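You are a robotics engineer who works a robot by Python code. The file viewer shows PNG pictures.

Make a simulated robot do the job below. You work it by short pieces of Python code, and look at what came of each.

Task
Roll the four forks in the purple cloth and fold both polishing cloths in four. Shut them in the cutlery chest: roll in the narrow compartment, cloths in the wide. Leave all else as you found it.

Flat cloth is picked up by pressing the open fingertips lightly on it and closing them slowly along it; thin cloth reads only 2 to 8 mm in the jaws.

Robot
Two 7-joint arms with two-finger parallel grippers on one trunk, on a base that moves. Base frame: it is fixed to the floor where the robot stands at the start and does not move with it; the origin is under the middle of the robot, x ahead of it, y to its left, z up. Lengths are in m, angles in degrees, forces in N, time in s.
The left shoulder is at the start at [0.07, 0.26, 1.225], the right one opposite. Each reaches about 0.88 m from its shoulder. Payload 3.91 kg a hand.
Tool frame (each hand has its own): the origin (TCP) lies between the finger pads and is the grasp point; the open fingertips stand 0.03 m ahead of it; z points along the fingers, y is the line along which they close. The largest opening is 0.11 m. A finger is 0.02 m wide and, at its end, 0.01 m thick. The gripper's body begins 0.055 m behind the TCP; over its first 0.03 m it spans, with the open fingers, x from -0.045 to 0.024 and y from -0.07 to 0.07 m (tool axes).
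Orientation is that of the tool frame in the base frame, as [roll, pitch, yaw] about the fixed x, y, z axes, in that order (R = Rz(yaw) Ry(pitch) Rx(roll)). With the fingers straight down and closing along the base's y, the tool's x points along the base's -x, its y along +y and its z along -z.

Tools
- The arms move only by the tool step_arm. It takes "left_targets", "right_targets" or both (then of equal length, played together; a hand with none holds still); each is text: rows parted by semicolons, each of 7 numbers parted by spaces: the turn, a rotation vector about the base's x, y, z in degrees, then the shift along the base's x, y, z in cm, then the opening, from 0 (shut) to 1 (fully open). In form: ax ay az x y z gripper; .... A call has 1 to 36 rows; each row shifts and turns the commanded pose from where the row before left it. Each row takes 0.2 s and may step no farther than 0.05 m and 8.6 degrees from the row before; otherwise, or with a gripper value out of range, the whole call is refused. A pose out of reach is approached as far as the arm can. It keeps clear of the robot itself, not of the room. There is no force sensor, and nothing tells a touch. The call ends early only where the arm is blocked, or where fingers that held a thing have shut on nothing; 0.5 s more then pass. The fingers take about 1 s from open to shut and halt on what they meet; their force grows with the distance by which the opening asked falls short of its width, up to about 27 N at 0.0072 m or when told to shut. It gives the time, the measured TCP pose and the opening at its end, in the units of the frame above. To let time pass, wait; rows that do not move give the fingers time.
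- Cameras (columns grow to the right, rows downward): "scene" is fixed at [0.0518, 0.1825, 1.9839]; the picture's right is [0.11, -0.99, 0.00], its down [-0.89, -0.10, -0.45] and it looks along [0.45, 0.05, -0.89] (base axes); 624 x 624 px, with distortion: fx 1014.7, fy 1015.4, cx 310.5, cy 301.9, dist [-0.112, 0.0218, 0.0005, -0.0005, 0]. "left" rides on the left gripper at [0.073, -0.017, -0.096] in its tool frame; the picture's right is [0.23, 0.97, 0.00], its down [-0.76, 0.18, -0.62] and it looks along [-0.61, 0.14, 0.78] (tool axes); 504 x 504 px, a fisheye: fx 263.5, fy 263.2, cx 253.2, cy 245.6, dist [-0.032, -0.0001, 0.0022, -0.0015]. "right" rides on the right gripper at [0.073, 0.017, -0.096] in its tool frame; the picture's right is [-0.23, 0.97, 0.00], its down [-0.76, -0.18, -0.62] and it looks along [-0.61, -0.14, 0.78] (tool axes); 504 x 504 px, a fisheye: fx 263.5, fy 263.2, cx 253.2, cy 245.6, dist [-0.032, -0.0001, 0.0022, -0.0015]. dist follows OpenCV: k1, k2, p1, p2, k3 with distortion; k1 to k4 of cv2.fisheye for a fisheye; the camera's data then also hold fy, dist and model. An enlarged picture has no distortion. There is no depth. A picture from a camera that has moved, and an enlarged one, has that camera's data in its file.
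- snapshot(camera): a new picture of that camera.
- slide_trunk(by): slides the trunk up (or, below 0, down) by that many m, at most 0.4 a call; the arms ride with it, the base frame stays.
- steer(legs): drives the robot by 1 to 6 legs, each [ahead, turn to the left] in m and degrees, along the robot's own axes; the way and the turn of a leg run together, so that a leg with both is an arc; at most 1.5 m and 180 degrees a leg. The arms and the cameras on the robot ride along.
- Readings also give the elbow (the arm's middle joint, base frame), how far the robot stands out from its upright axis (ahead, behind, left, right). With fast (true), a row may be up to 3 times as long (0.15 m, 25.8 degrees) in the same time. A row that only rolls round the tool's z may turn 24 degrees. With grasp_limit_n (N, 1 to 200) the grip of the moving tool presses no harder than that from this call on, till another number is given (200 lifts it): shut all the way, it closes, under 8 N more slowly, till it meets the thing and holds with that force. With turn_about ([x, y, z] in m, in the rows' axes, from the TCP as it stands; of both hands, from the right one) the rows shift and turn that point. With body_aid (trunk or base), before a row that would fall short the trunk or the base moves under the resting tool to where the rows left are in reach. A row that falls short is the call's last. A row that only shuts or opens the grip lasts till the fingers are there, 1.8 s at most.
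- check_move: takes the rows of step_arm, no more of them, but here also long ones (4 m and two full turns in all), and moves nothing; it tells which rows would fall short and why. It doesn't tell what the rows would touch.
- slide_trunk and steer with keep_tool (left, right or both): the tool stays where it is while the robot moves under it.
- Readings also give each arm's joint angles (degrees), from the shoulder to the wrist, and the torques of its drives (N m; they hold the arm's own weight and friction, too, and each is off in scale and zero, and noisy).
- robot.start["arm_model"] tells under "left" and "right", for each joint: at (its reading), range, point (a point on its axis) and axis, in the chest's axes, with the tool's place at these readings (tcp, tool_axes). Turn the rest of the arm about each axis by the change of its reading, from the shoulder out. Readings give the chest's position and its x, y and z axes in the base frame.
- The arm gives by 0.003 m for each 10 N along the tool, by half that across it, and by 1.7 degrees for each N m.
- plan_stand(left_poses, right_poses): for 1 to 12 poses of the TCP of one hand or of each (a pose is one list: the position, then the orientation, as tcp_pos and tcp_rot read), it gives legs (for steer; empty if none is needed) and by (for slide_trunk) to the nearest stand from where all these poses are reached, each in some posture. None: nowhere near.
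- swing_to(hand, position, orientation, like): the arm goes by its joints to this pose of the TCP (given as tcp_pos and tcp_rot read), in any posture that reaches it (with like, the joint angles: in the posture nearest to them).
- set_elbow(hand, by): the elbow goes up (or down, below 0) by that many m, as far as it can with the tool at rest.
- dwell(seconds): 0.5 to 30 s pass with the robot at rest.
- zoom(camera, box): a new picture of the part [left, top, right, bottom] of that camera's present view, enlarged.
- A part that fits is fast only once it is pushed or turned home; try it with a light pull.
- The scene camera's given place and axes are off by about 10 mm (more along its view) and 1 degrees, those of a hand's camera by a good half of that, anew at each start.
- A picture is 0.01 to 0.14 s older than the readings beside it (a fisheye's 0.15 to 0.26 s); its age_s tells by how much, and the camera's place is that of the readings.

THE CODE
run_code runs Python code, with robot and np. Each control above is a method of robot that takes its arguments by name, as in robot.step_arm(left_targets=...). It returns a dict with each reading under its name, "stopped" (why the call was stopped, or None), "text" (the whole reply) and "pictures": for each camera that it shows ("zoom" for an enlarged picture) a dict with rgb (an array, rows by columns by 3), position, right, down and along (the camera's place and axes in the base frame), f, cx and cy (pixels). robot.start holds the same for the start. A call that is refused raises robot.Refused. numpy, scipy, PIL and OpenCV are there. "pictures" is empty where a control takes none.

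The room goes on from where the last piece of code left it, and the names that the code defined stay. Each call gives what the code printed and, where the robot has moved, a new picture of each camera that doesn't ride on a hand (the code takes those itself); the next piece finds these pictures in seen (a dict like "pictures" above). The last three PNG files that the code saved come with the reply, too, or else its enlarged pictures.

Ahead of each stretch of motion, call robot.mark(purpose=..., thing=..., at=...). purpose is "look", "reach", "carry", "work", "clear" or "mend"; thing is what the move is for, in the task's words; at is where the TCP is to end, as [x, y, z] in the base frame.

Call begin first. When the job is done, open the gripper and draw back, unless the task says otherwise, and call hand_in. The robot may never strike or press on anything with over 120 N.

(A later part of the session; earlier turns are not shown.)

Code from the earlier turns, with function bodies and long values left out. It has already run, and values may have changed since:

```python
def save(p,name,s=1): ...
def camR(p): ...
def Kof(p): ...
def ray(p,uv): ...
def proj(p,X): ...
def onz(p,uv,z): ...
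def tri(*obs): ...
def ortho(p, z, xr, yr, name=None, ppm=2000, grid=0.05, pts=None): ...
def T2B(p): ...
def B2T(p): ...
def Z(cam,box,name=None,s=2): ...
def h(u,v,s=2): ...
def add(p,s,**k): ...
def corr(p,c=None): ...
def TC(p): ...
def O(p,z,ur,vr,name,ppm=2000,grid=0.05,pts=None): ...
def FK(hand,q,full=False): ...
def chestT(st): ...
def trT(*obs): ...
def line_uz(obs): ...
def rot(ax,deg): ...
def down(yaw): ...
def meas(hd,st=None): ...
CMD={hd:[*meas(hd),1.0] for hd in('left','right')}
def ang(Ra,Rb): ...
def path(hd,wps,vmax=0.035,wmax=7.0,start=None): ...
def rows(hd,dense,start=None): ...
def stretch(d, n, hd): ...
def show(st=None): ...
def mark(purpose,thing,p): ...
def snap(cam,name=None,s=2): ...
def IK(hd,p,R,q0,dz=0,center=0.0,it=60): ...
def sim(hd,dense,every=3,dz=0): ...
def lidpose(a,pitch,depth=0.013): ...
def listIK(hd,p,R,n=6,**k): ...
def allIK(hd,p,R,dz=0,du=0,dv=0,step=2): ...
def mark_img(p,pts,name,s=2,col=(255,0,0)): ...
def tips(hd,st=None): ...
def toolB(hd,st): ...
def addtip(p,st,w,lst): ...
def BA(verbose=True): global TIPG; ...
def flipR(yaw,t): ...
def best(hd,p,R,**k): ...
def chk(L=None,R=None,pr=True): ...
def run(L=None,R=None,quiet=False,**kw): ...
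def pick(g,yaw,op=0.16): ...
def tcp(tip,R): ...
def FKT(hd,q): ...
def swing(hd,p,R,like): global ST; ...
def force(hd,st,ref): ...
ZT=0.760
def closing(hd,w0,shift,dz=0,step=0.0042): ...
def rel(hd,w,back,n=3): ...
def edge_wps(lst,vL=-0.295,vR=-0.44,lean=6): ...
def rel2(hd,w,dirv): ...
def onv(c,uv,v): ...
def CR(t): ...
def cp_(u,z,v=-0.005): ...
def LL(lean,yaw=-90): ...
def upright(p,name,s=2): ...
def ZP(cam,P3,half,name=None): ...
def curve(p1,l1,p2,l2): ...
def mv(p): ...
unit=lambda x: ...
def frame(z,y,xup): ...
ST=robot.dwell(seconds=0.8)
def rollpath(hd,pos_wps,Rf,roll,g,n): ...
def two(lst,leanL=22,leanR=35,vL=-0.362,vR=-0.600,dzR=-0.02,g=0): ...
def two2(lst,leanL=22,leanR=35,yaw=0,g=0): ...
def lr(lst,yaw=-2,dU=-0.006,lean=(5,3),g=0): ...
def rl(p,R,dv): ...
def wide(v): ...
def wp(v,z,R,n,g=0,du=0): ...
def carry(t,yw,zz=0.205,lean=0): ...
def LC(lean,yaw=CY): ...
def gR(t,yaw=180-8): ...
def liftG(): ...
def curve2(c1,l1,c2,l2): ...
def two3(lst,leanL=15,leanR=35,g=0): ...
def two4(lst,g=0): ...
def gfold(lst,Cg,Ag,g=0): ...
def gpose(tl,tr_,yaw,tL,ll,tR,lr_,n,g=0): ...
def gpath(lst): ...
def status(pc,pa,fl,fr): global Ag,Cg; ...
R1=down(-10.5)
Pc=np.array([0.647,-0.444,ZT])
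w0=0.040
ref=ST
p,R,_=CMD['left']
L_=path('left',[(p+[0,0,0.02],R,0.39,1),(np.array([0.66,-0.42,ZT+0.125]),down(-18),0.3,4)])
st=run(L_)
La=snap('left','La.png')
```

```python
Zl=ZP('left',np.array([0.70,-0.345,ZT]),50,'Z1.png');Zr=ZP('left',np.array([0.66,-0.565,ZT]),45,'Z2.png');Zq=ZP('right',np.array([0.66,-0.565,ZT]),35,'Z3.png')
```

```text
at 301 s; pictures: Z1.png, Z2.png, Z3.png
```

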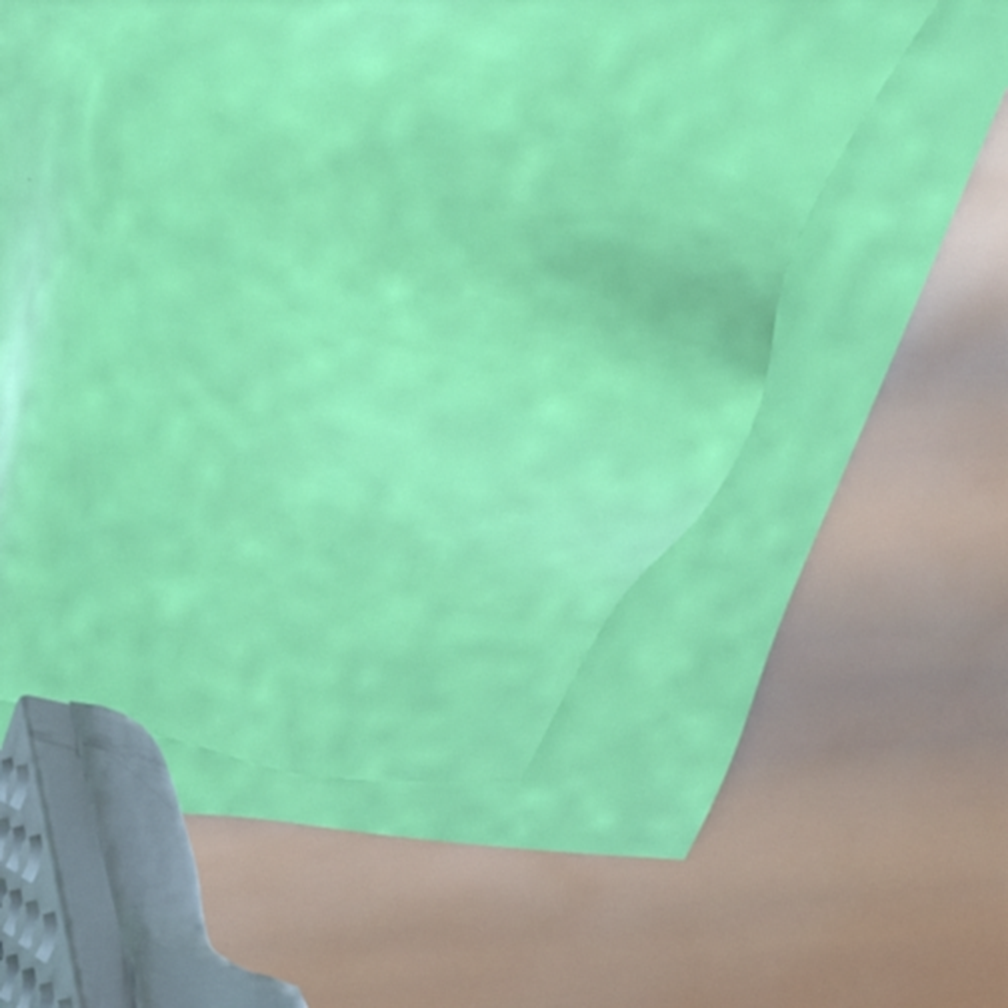

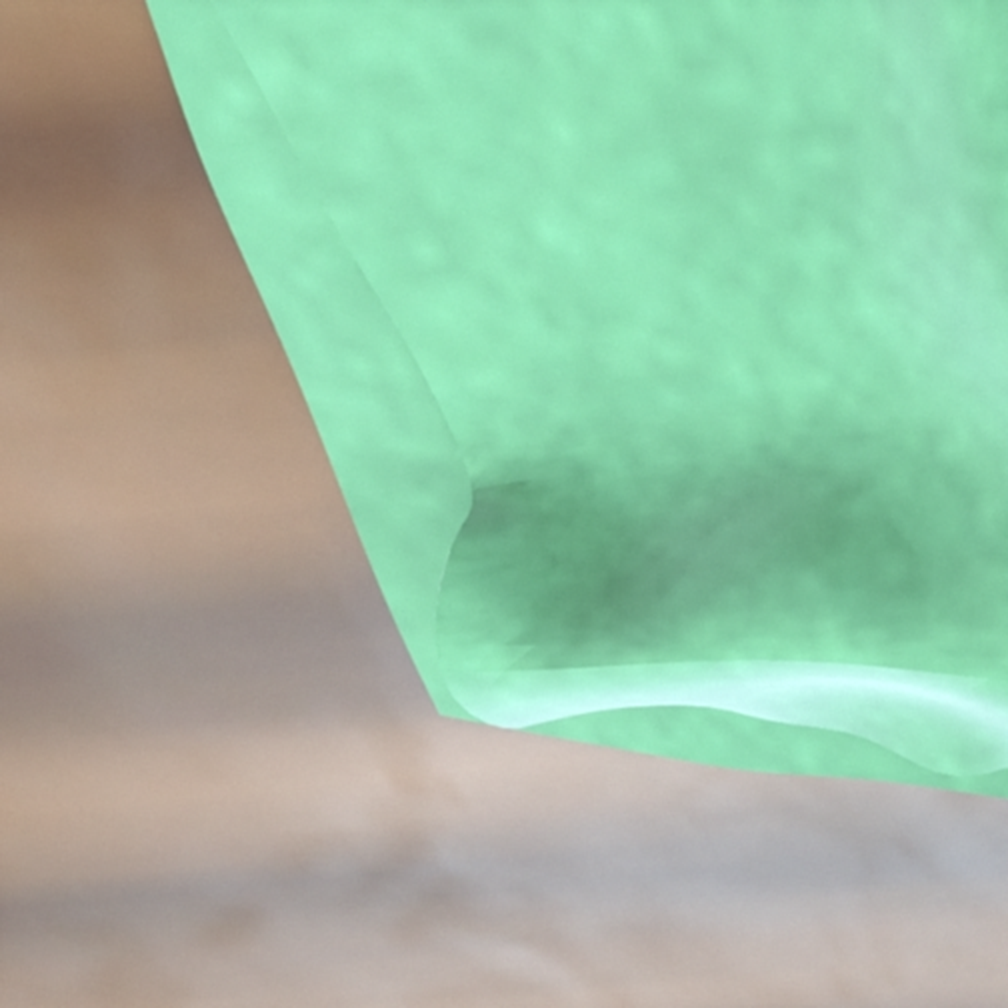

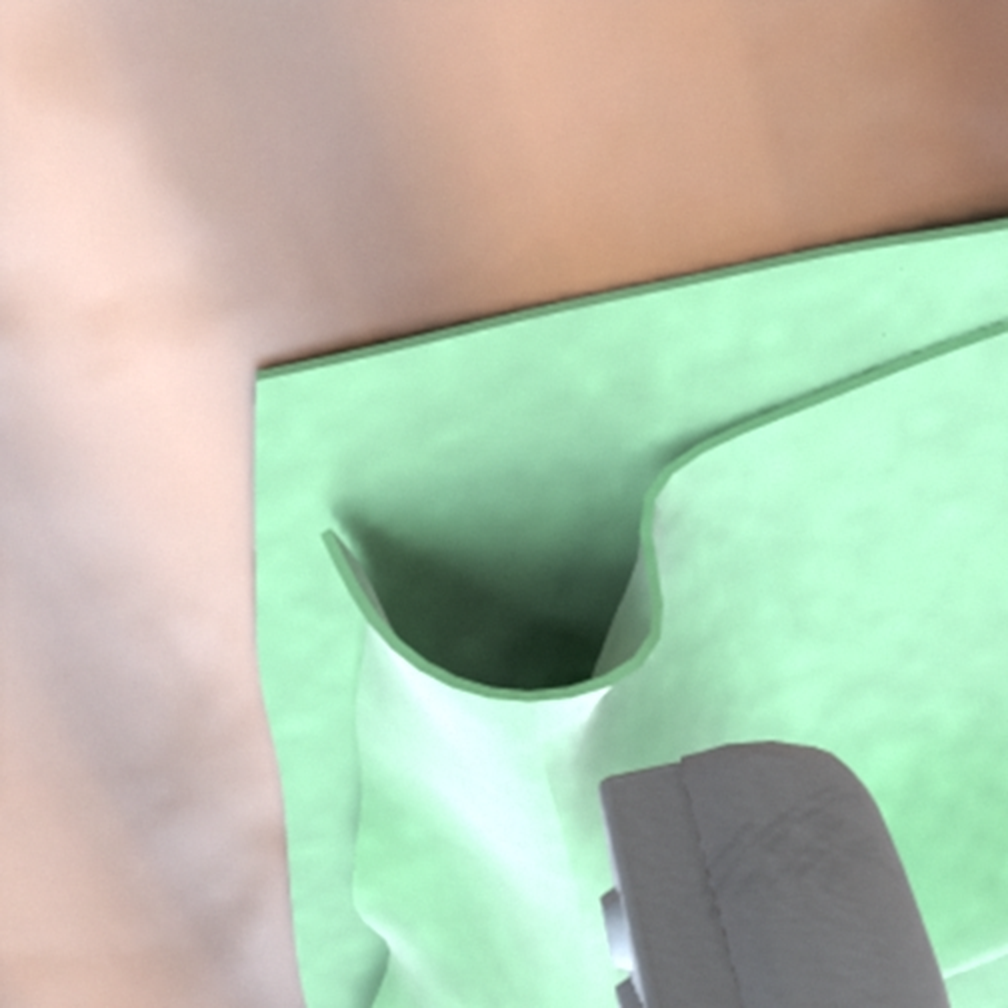

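```python
c=TC(Zl)
print('lower',[onz(c,h(*x),ZT+0.002).round(4) for x in [(686,858),(790,600),(880,390),(1005,95)]])
print('top',[onz(c,h(*x),ZT+0.004).round(4) for x in [(523,777),(620,600),(755,420),(790,260),(850,140),(935,5)]])
print('A',onz(TC(Zr),h(439,714),ZT+0.002).round(4),onz(TC(Zq),h(257,372),ZT+0.002).round(4),'topR',onz(TC(Zq),h(325,532),ZT+0.005).round(4))
print('right hem',[onz(TC(Zr),h(*x),ZT+0.002).round(4) for x in [(300,390),(147,5)]])
Z1=ZP('left',np.array([0.65,-0.315,ZT]),50,'Z1.png')
O(Z1,ZT+0.003,(0.58,0.75),(-0.40,-0.26),'OL.png',6000,0.01)
```

```text
lower [array([ 0.7424, -0.3127,  0.762 ]), array([ 0.7077, -0.3068,  0.762 ]), array([ 0.6834, -0.302 ,  0.762 ]), array([ 0.654 , -0.2964,  0.762 ])]
top [array([ 0.7271, -0.335 ,  0.764 ]), array([ 0.7046, -0.3269,  0.764 ]), array([ 0.6845, -0.3156,  0.764 ]), array([ 0.6676, -0.3153,  0.764 ]), array([ 0.6561, -0.3117,  0.764 ]), array([ 0.6443, -0.3062,  0.764 ])]
A [ 0.6755 -0.5966  0.762 ] [ 0.6733 -0.5985  0.762 ] topR [ 0.6731 -0.5789  0.765 ]
right hem [array([ 0.6319, -0.5898,  0.762 ]), array([ 0.5916, -0.5821,  0.762 ])]
at 301 s; pictures: Z1.png, OL.png
```

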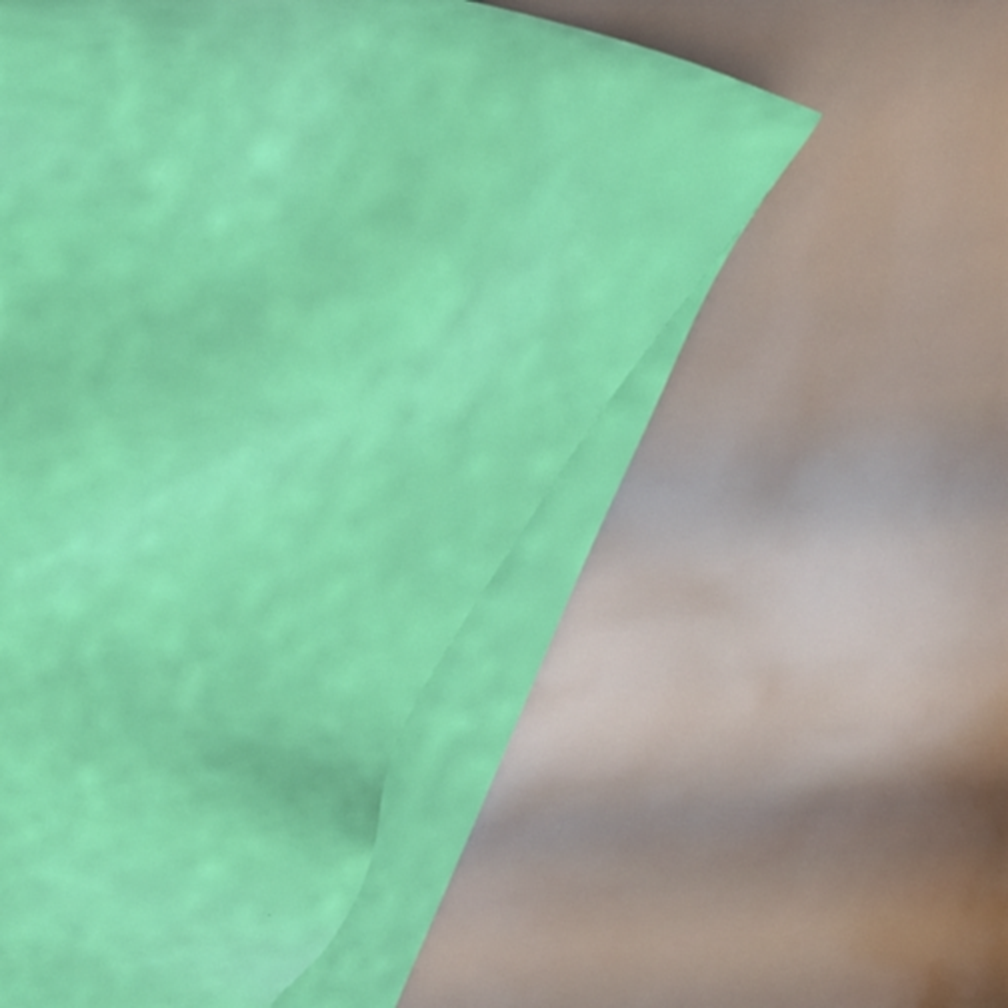

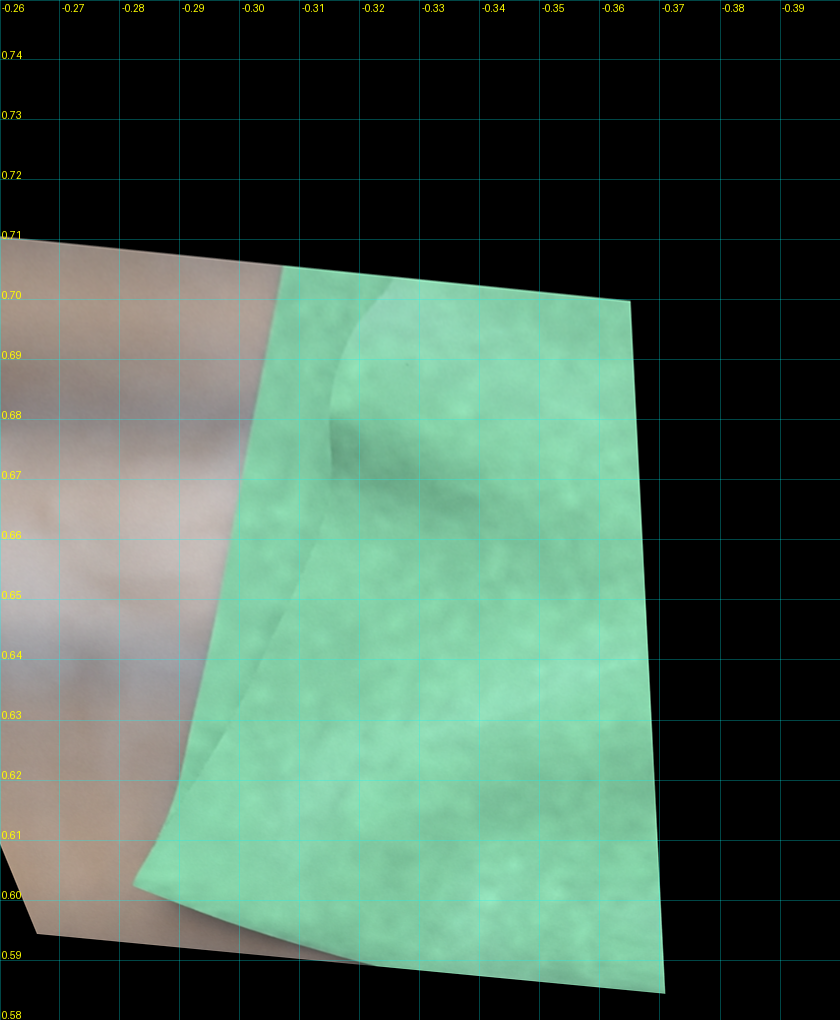

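```python
YG=-10.5;Rz=rot('z',YG);e1=Rz[:,0];e2=Rz[:,1]
E0=np.array([0.675,-0.3003,ZT]);w0=0.036
Pe=E0-e2*(0.009+w0/2);R1=LC(1.5,YG)
mark('reach','green polishing cloth',Pe+[0,0,0.03])
ref=ST
L_=path('left',[(tcp(Pe+[0,-0.01,0.04],R1),R1,w0/0.11,4),(tcp(Pe+[0,0,0.0003],R1),R1,w0/0.11,4)])
st=run(L_);print(force('left',st,ref))
Z1=Z('left',[150,130,370,300],'Z1.png')
```

```text
left [ 0.6698 -0.3276  0.7923] err mm [-0.4 -1.5  2. ] ang 0.7 w 0.035 q [82.3, 10.3, -113.7, 77.2, -63.2, -1.4, 148.6]
right [ 0.6491 -0.7195  0.9406] err mm [-0.9  0.5  0.6] ang 0.2 w 0.026 q [94.7, 50.3, -106.7, 100.3, -55.6, 14.4, 59.0]
t 303.0 chest z 1.2253 stopped None
[1.5 0.8 4.4]
at 303 s; pictures: scene, Z1.png
```

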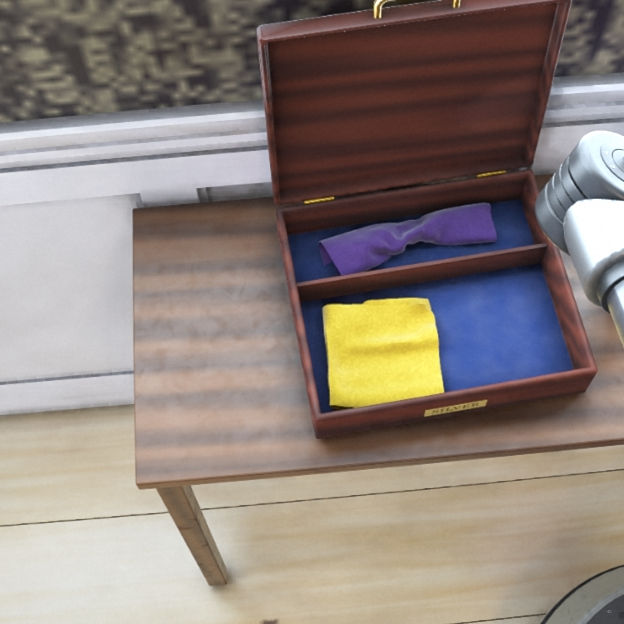

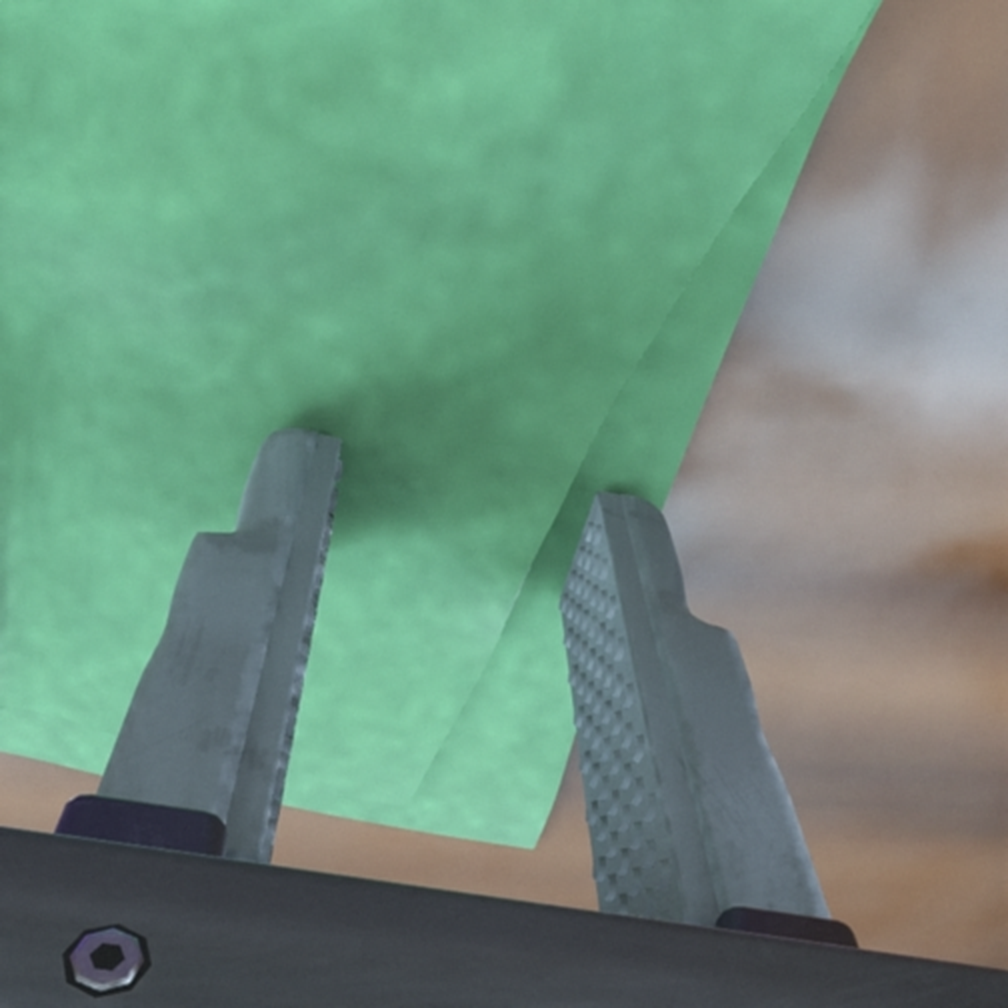

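```python
mark('work','green polishing cloth',Pe-e2*0.006+[0,0,0.03])
n=9;L_=[(tcp(Pe,LC(3,YG)),LC(3,YG),w0/0.11)]
for i in range(1,n+1):
    s=i/n;R=LC(3+2.5*s,YG);L_.append((tcp(Pe-e2*0.006*s,R),R,w0*(1-s)/0.11))
st=run(L_[:5])
Z1=Z('left',[150,100,390,310],'Z1.png')
```

```text
left [ 0.6705 -0.3272  0.793 ] err mm [0.5 0.1 3.1] ang 0.5 w 0.0182 q [81.9, 12.0, -112.7, 77.7, -61.6, -0.6, 147.5]
right [ 0.6491 -0.7191  0.9406] err mm [-0.9  0.9  0.6] ang 0.2 w 0.026 q [94.7, 50.3, -106.7, 100.3, -55.6, 14.4, 59.0]
t 304.4 chest z 1.2252 stopped None
at 304 s; pictures: scene, Z1.png
```

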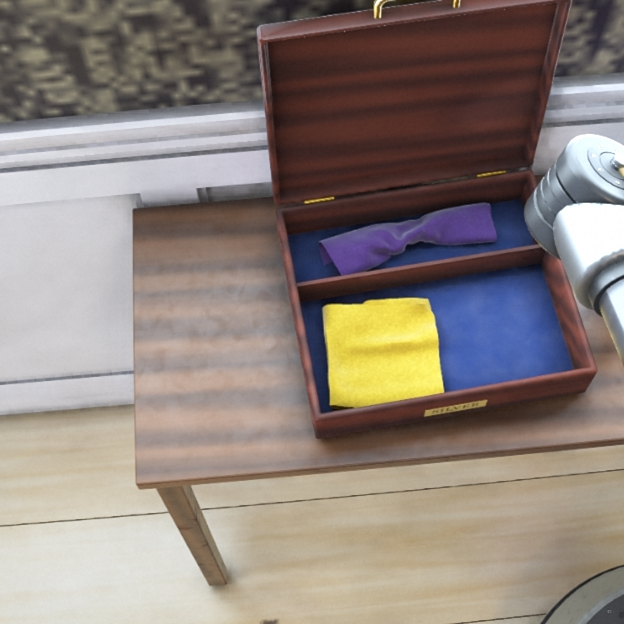

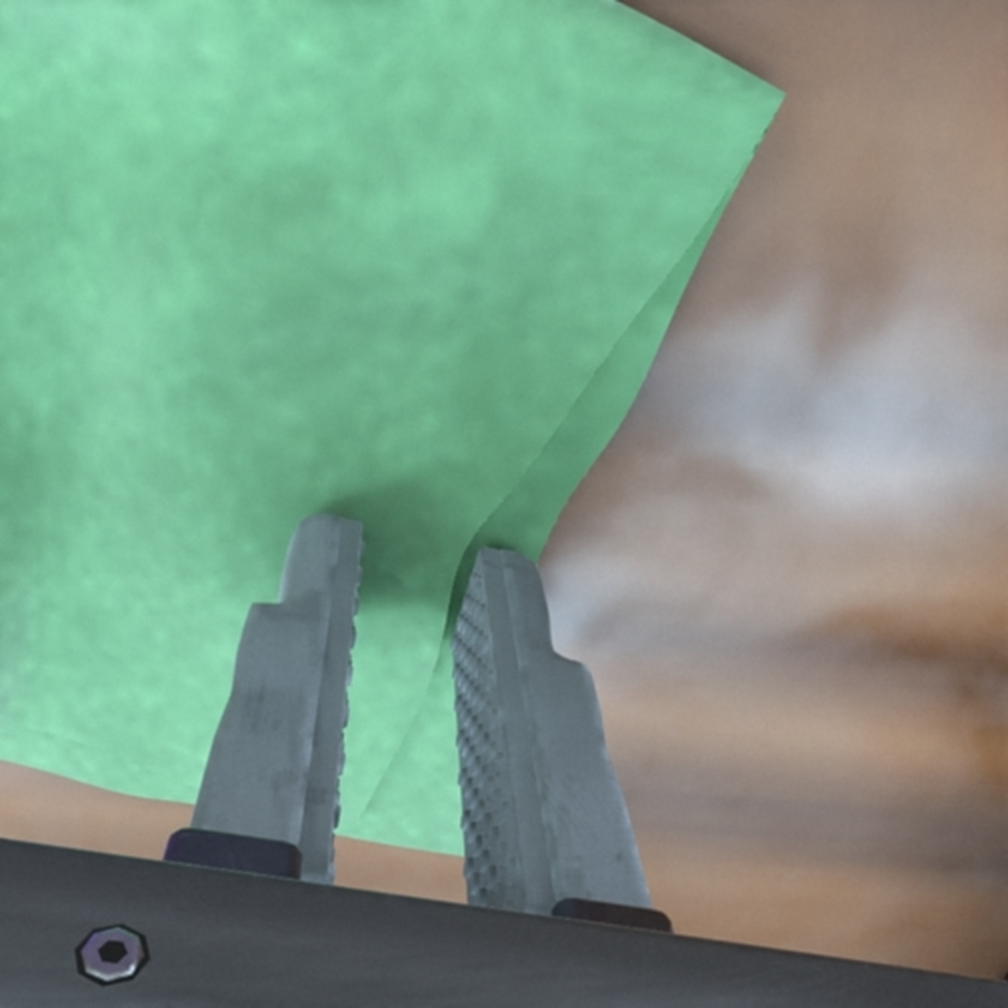

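```python
st=run(L_[5:])
La=snap('left','La.png');Z1=Z('left',[150,100,390,310],'Z1.png');Z2=ZP('right',np.array([0.64,-0.46,ZT]),80,'Z2.png')
```

```text
left [ 0.6709 -0.331   0.7938] err mm [ 1.4 -1.1  3.9] ang 0.4 w 0.0032 q [81.6, 13.0, -111.9, 78.5, -60.3, -0.8, 146.9]
right [ 0.6493 -0.7194  0.9404] err mm [-0.7  0.6  0.4] ang 0.2 w 0.026 q [94.8, 50.3, -106.7, 100.3, -55.6, 14.4, 59.0]
t 305.8 chest z 1.2252 stopped None
at 306 s; pictures: scene, La.png, Z1.png, Z2.png
```

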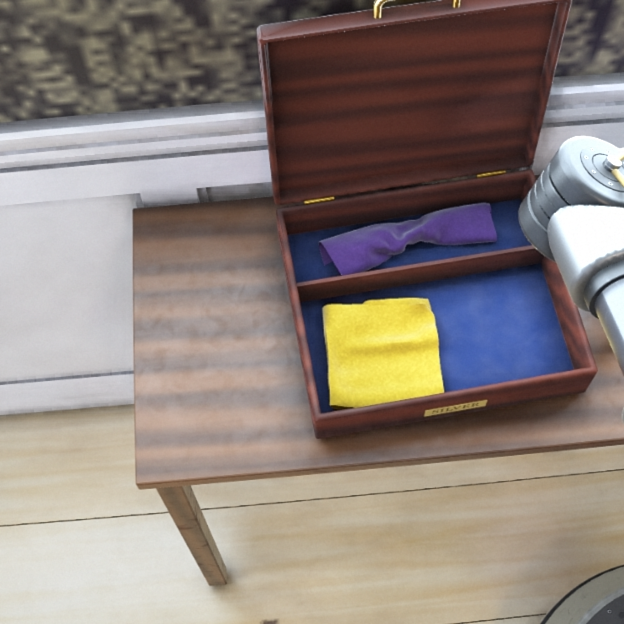

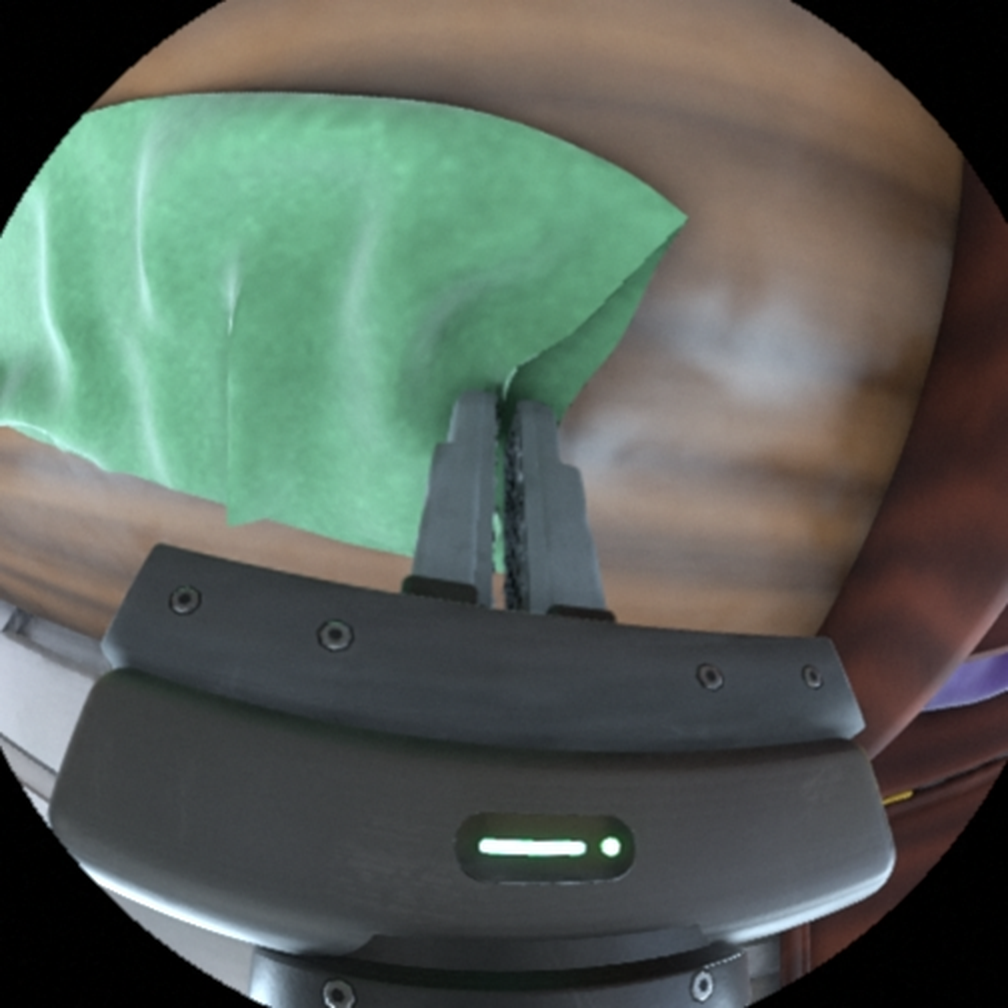

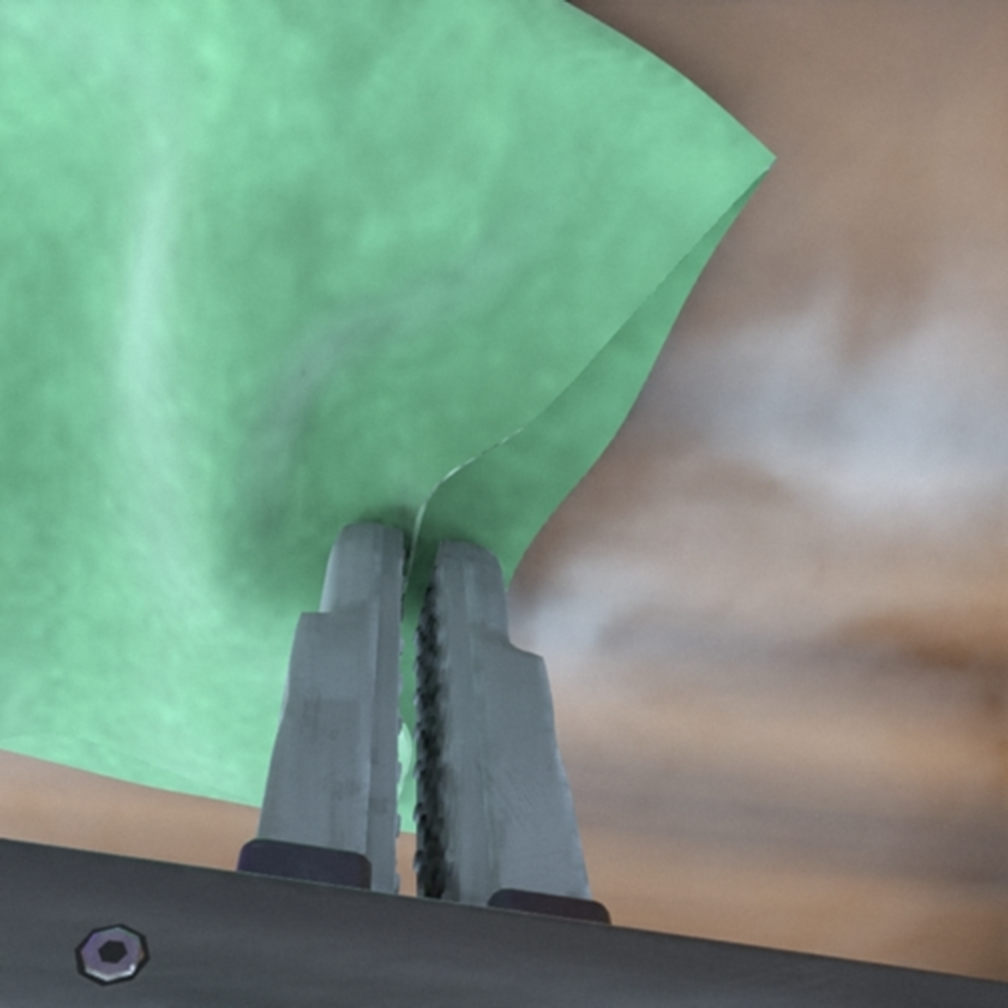

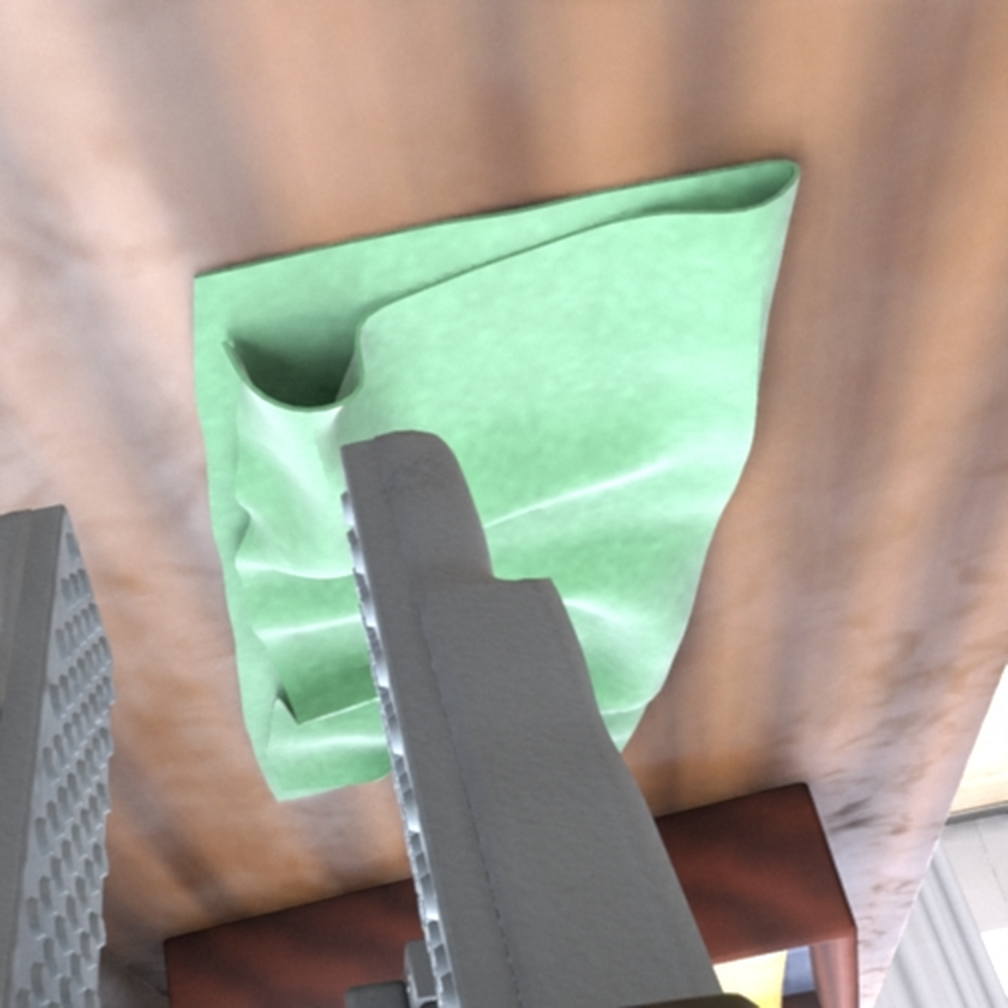

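```python
Z1=Z('left',[215,160,305,250],'Z1.png');
s_=robot.snapshot(camera='left');print({k:v for k,v in s_.items() if 'open' in k or 'grip' in k})
O(s_['pictures']['left']|{'cam':'left'},ZT+0.003,(0.56,0.78),(-0.50,-0.26),'OL.png',4000,0.02)
```

```text
{}
at 306 s; pictures: Z1.png, OL.png
```

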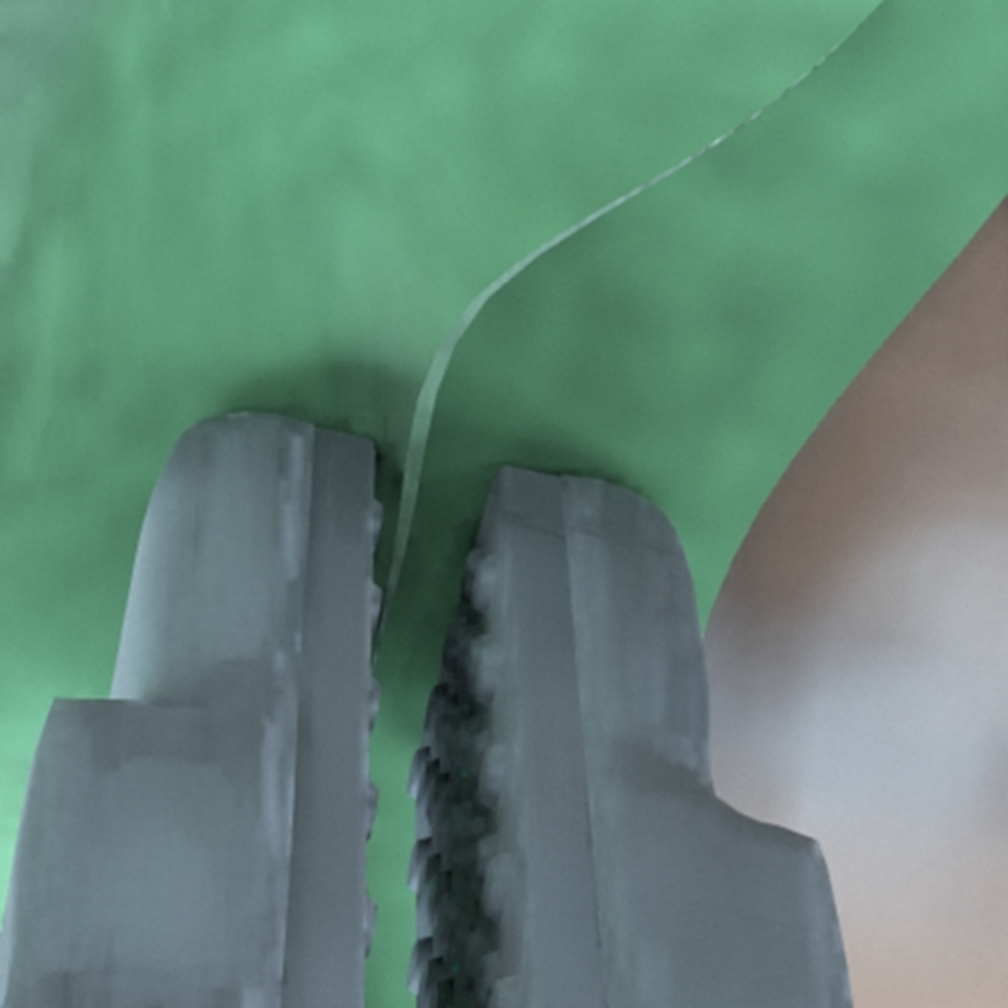

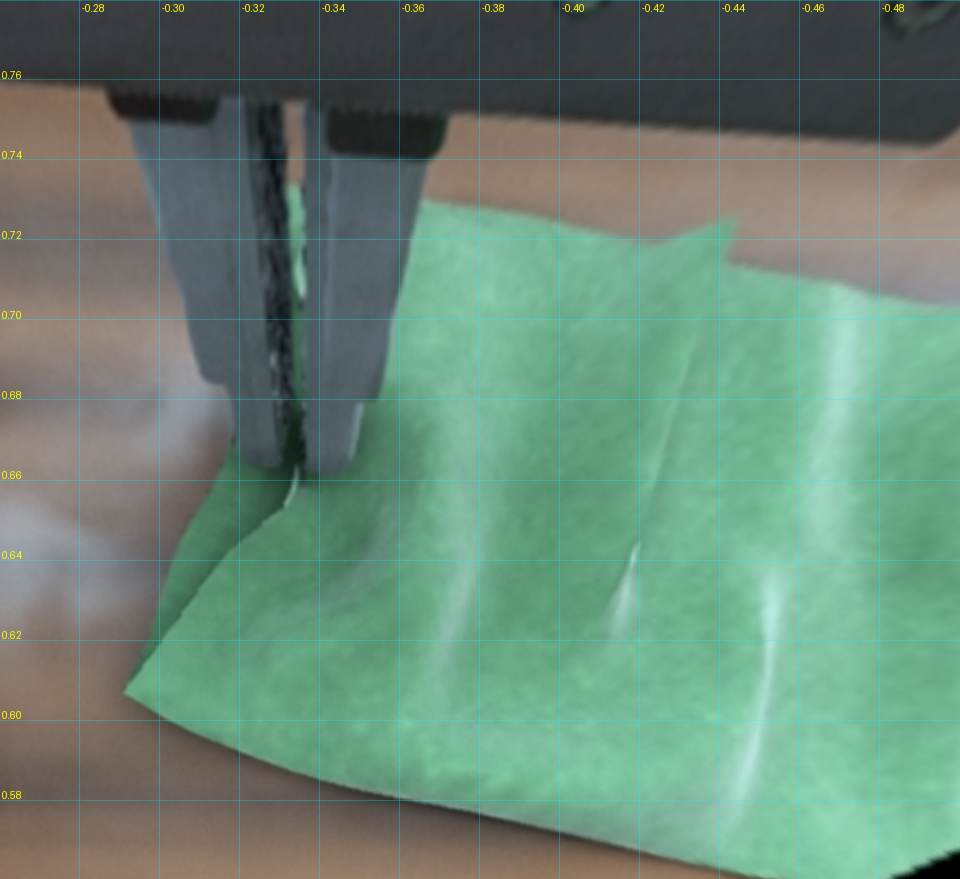

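```python
mark('mend','green polishing cloth',Pe+[0,0,0.03])
w0=0.040;Pe=E0-e2*(0.009+w0/2)
p0=CMD['left'][0]+CMD['left'][1][:,2]*0.03
L_=[]
for s in (0.25,0.45,0.65,0.85,1.0):
    R=LC(5.5-1.5*s,YG);L_.append((tcp(p0+(Pe-p0)*s,R),R,w0*s/0.11))
R1=LC(0,YG)
L_+=[(tcp(Pe+[0,0,-0.0005],R1),R1,w0/0.11)]*2
st=run(L_);print(force('left',st,ref))
Z1=Z('left',[130,100,390,310],'Z1.png')
p_,R_m=meas('left');print('tilt',np.degrees(np.arcsin(R_m[2,1])).round(2))
```

```text
left [ 0.6697 -0.3304  0.7924] err mm [-0.1 -1.6  2.9] ang 0.3 w 0.0395 q [82.1, 9.4, -113.4, 76.4, -64.4, -1.8, 148.8]
right [ 0.649  -0.7199  0.9405] err mm [-1.   0.1  0.5] ang 0.2 w 0.026 q [94.8, 50.3, -106.7, 100.3, -55.6, 14.4, 59.0]
t 307.4 chest z 1.2252 stopped None
[-0.  -0.8  6.6]
tilt 0.1
at 307 s; pictures: scene, Z1.png
```

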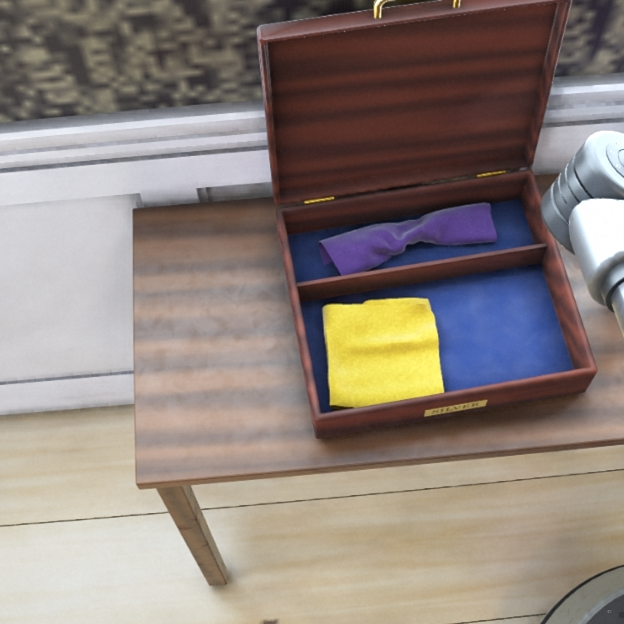

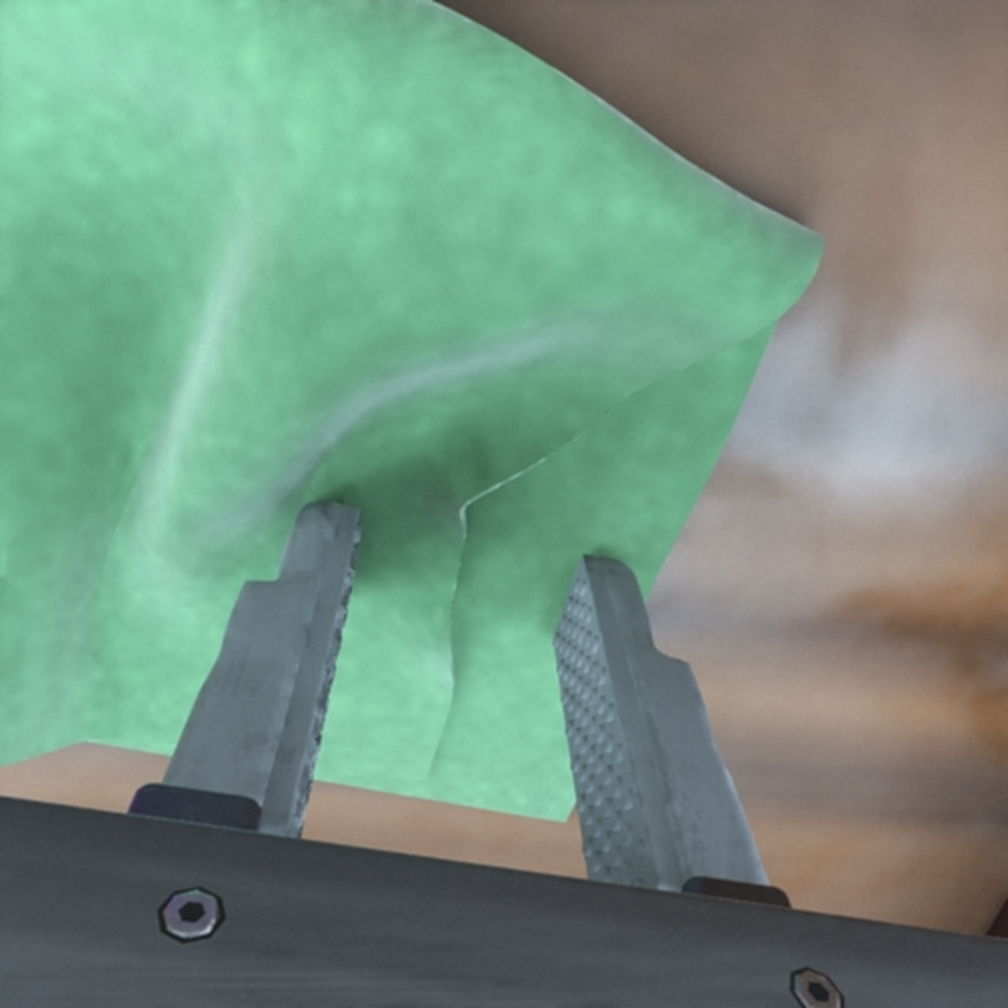

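```python
Pz=Pe+[0,0,-0.0005]
L_=[(tcp(Pz+e2*(w0-w)/2,R1),R1,w/0.11) for w in (0.036,0.032,0.028,0.024,0.020)]
st=run(L_)
Z1=Z('left',[130,100,390,310],'Z1.png');La=snap('left','La.png')
```

```text
left [ 0.6713 -0.3218  0.7924] err mm [-0.2 -2.8  2.9] ang 0.4 w 0.0198 q [82.2, 10.6, -113.4, 77.2, -64.1, -2.2, 148.2]
right [ 0.6487 -0.7192  0.9406] err mm [-1.3  0.8  0.6] ang 0.2 w 0.026 q [94.7, 50.4, -106.7, 100.4, -55.6, 14.3, 59.1]
t 308.7 chest z 1.2252 stopped None
at 309 s; pictures: scene, Z1.png, La.png
```

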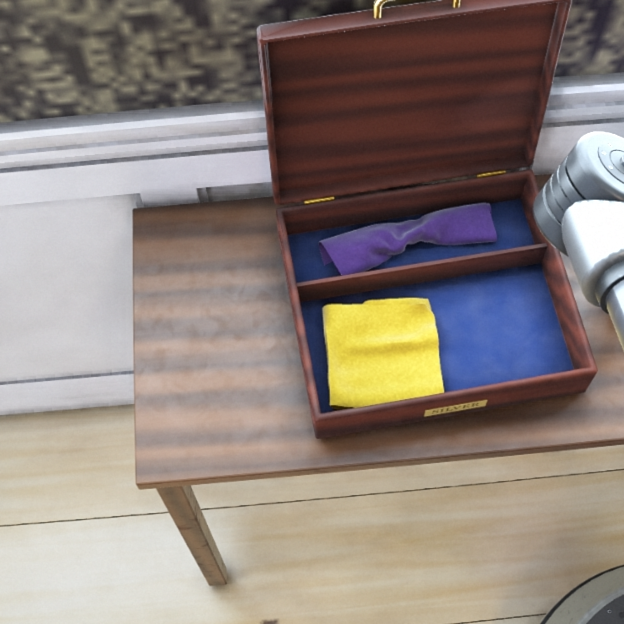

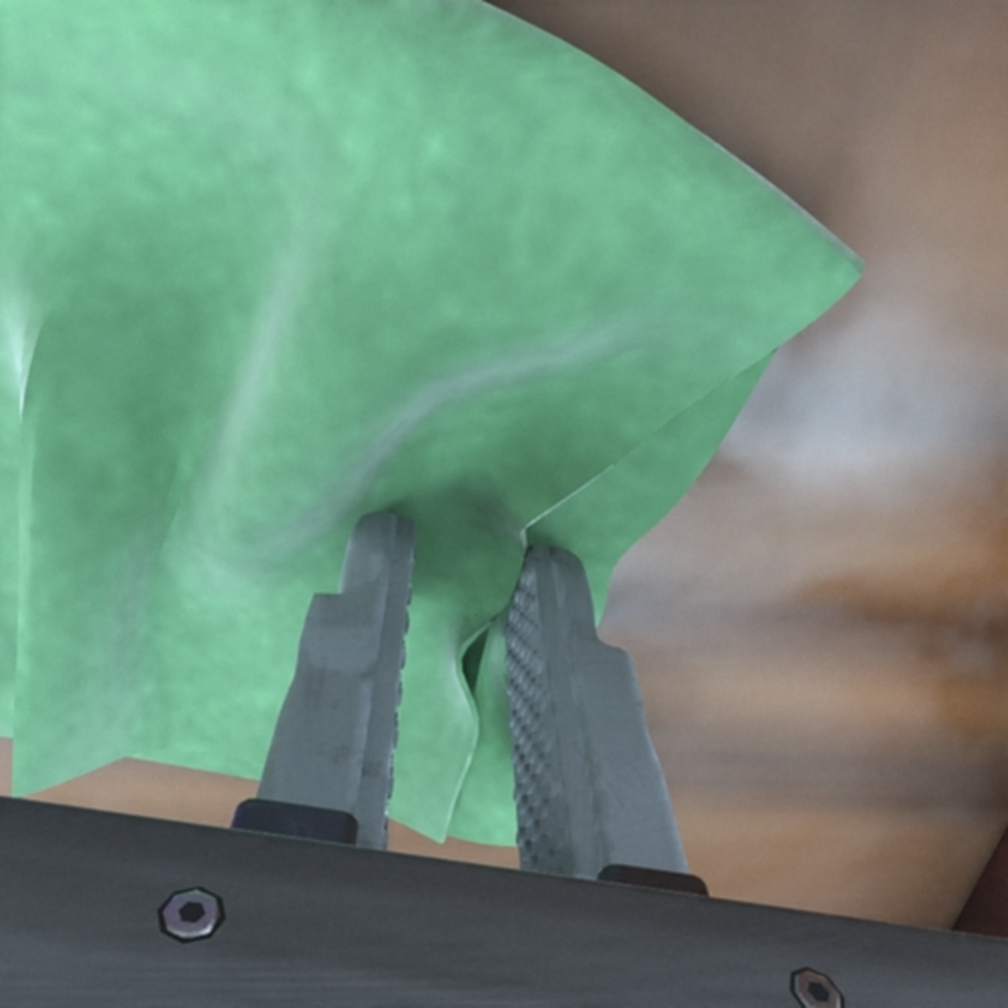

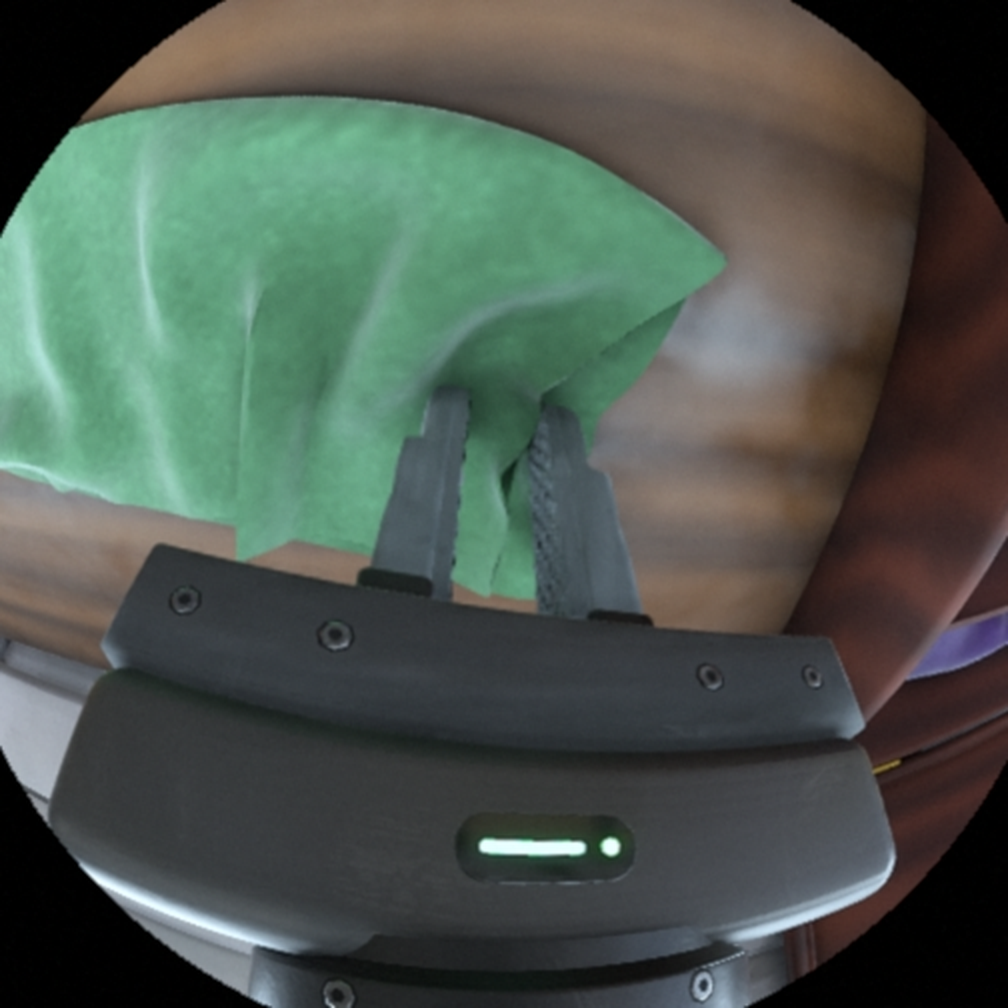

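```python
Z1=Z('left',[215,170,325,280],'Z1.png');Z2=ZP('right',np.array([0.64,-0.46,ZT]),80,'Z2.png')
```

```text
at 309 s; pictures: Z1.png, Z2.png
```

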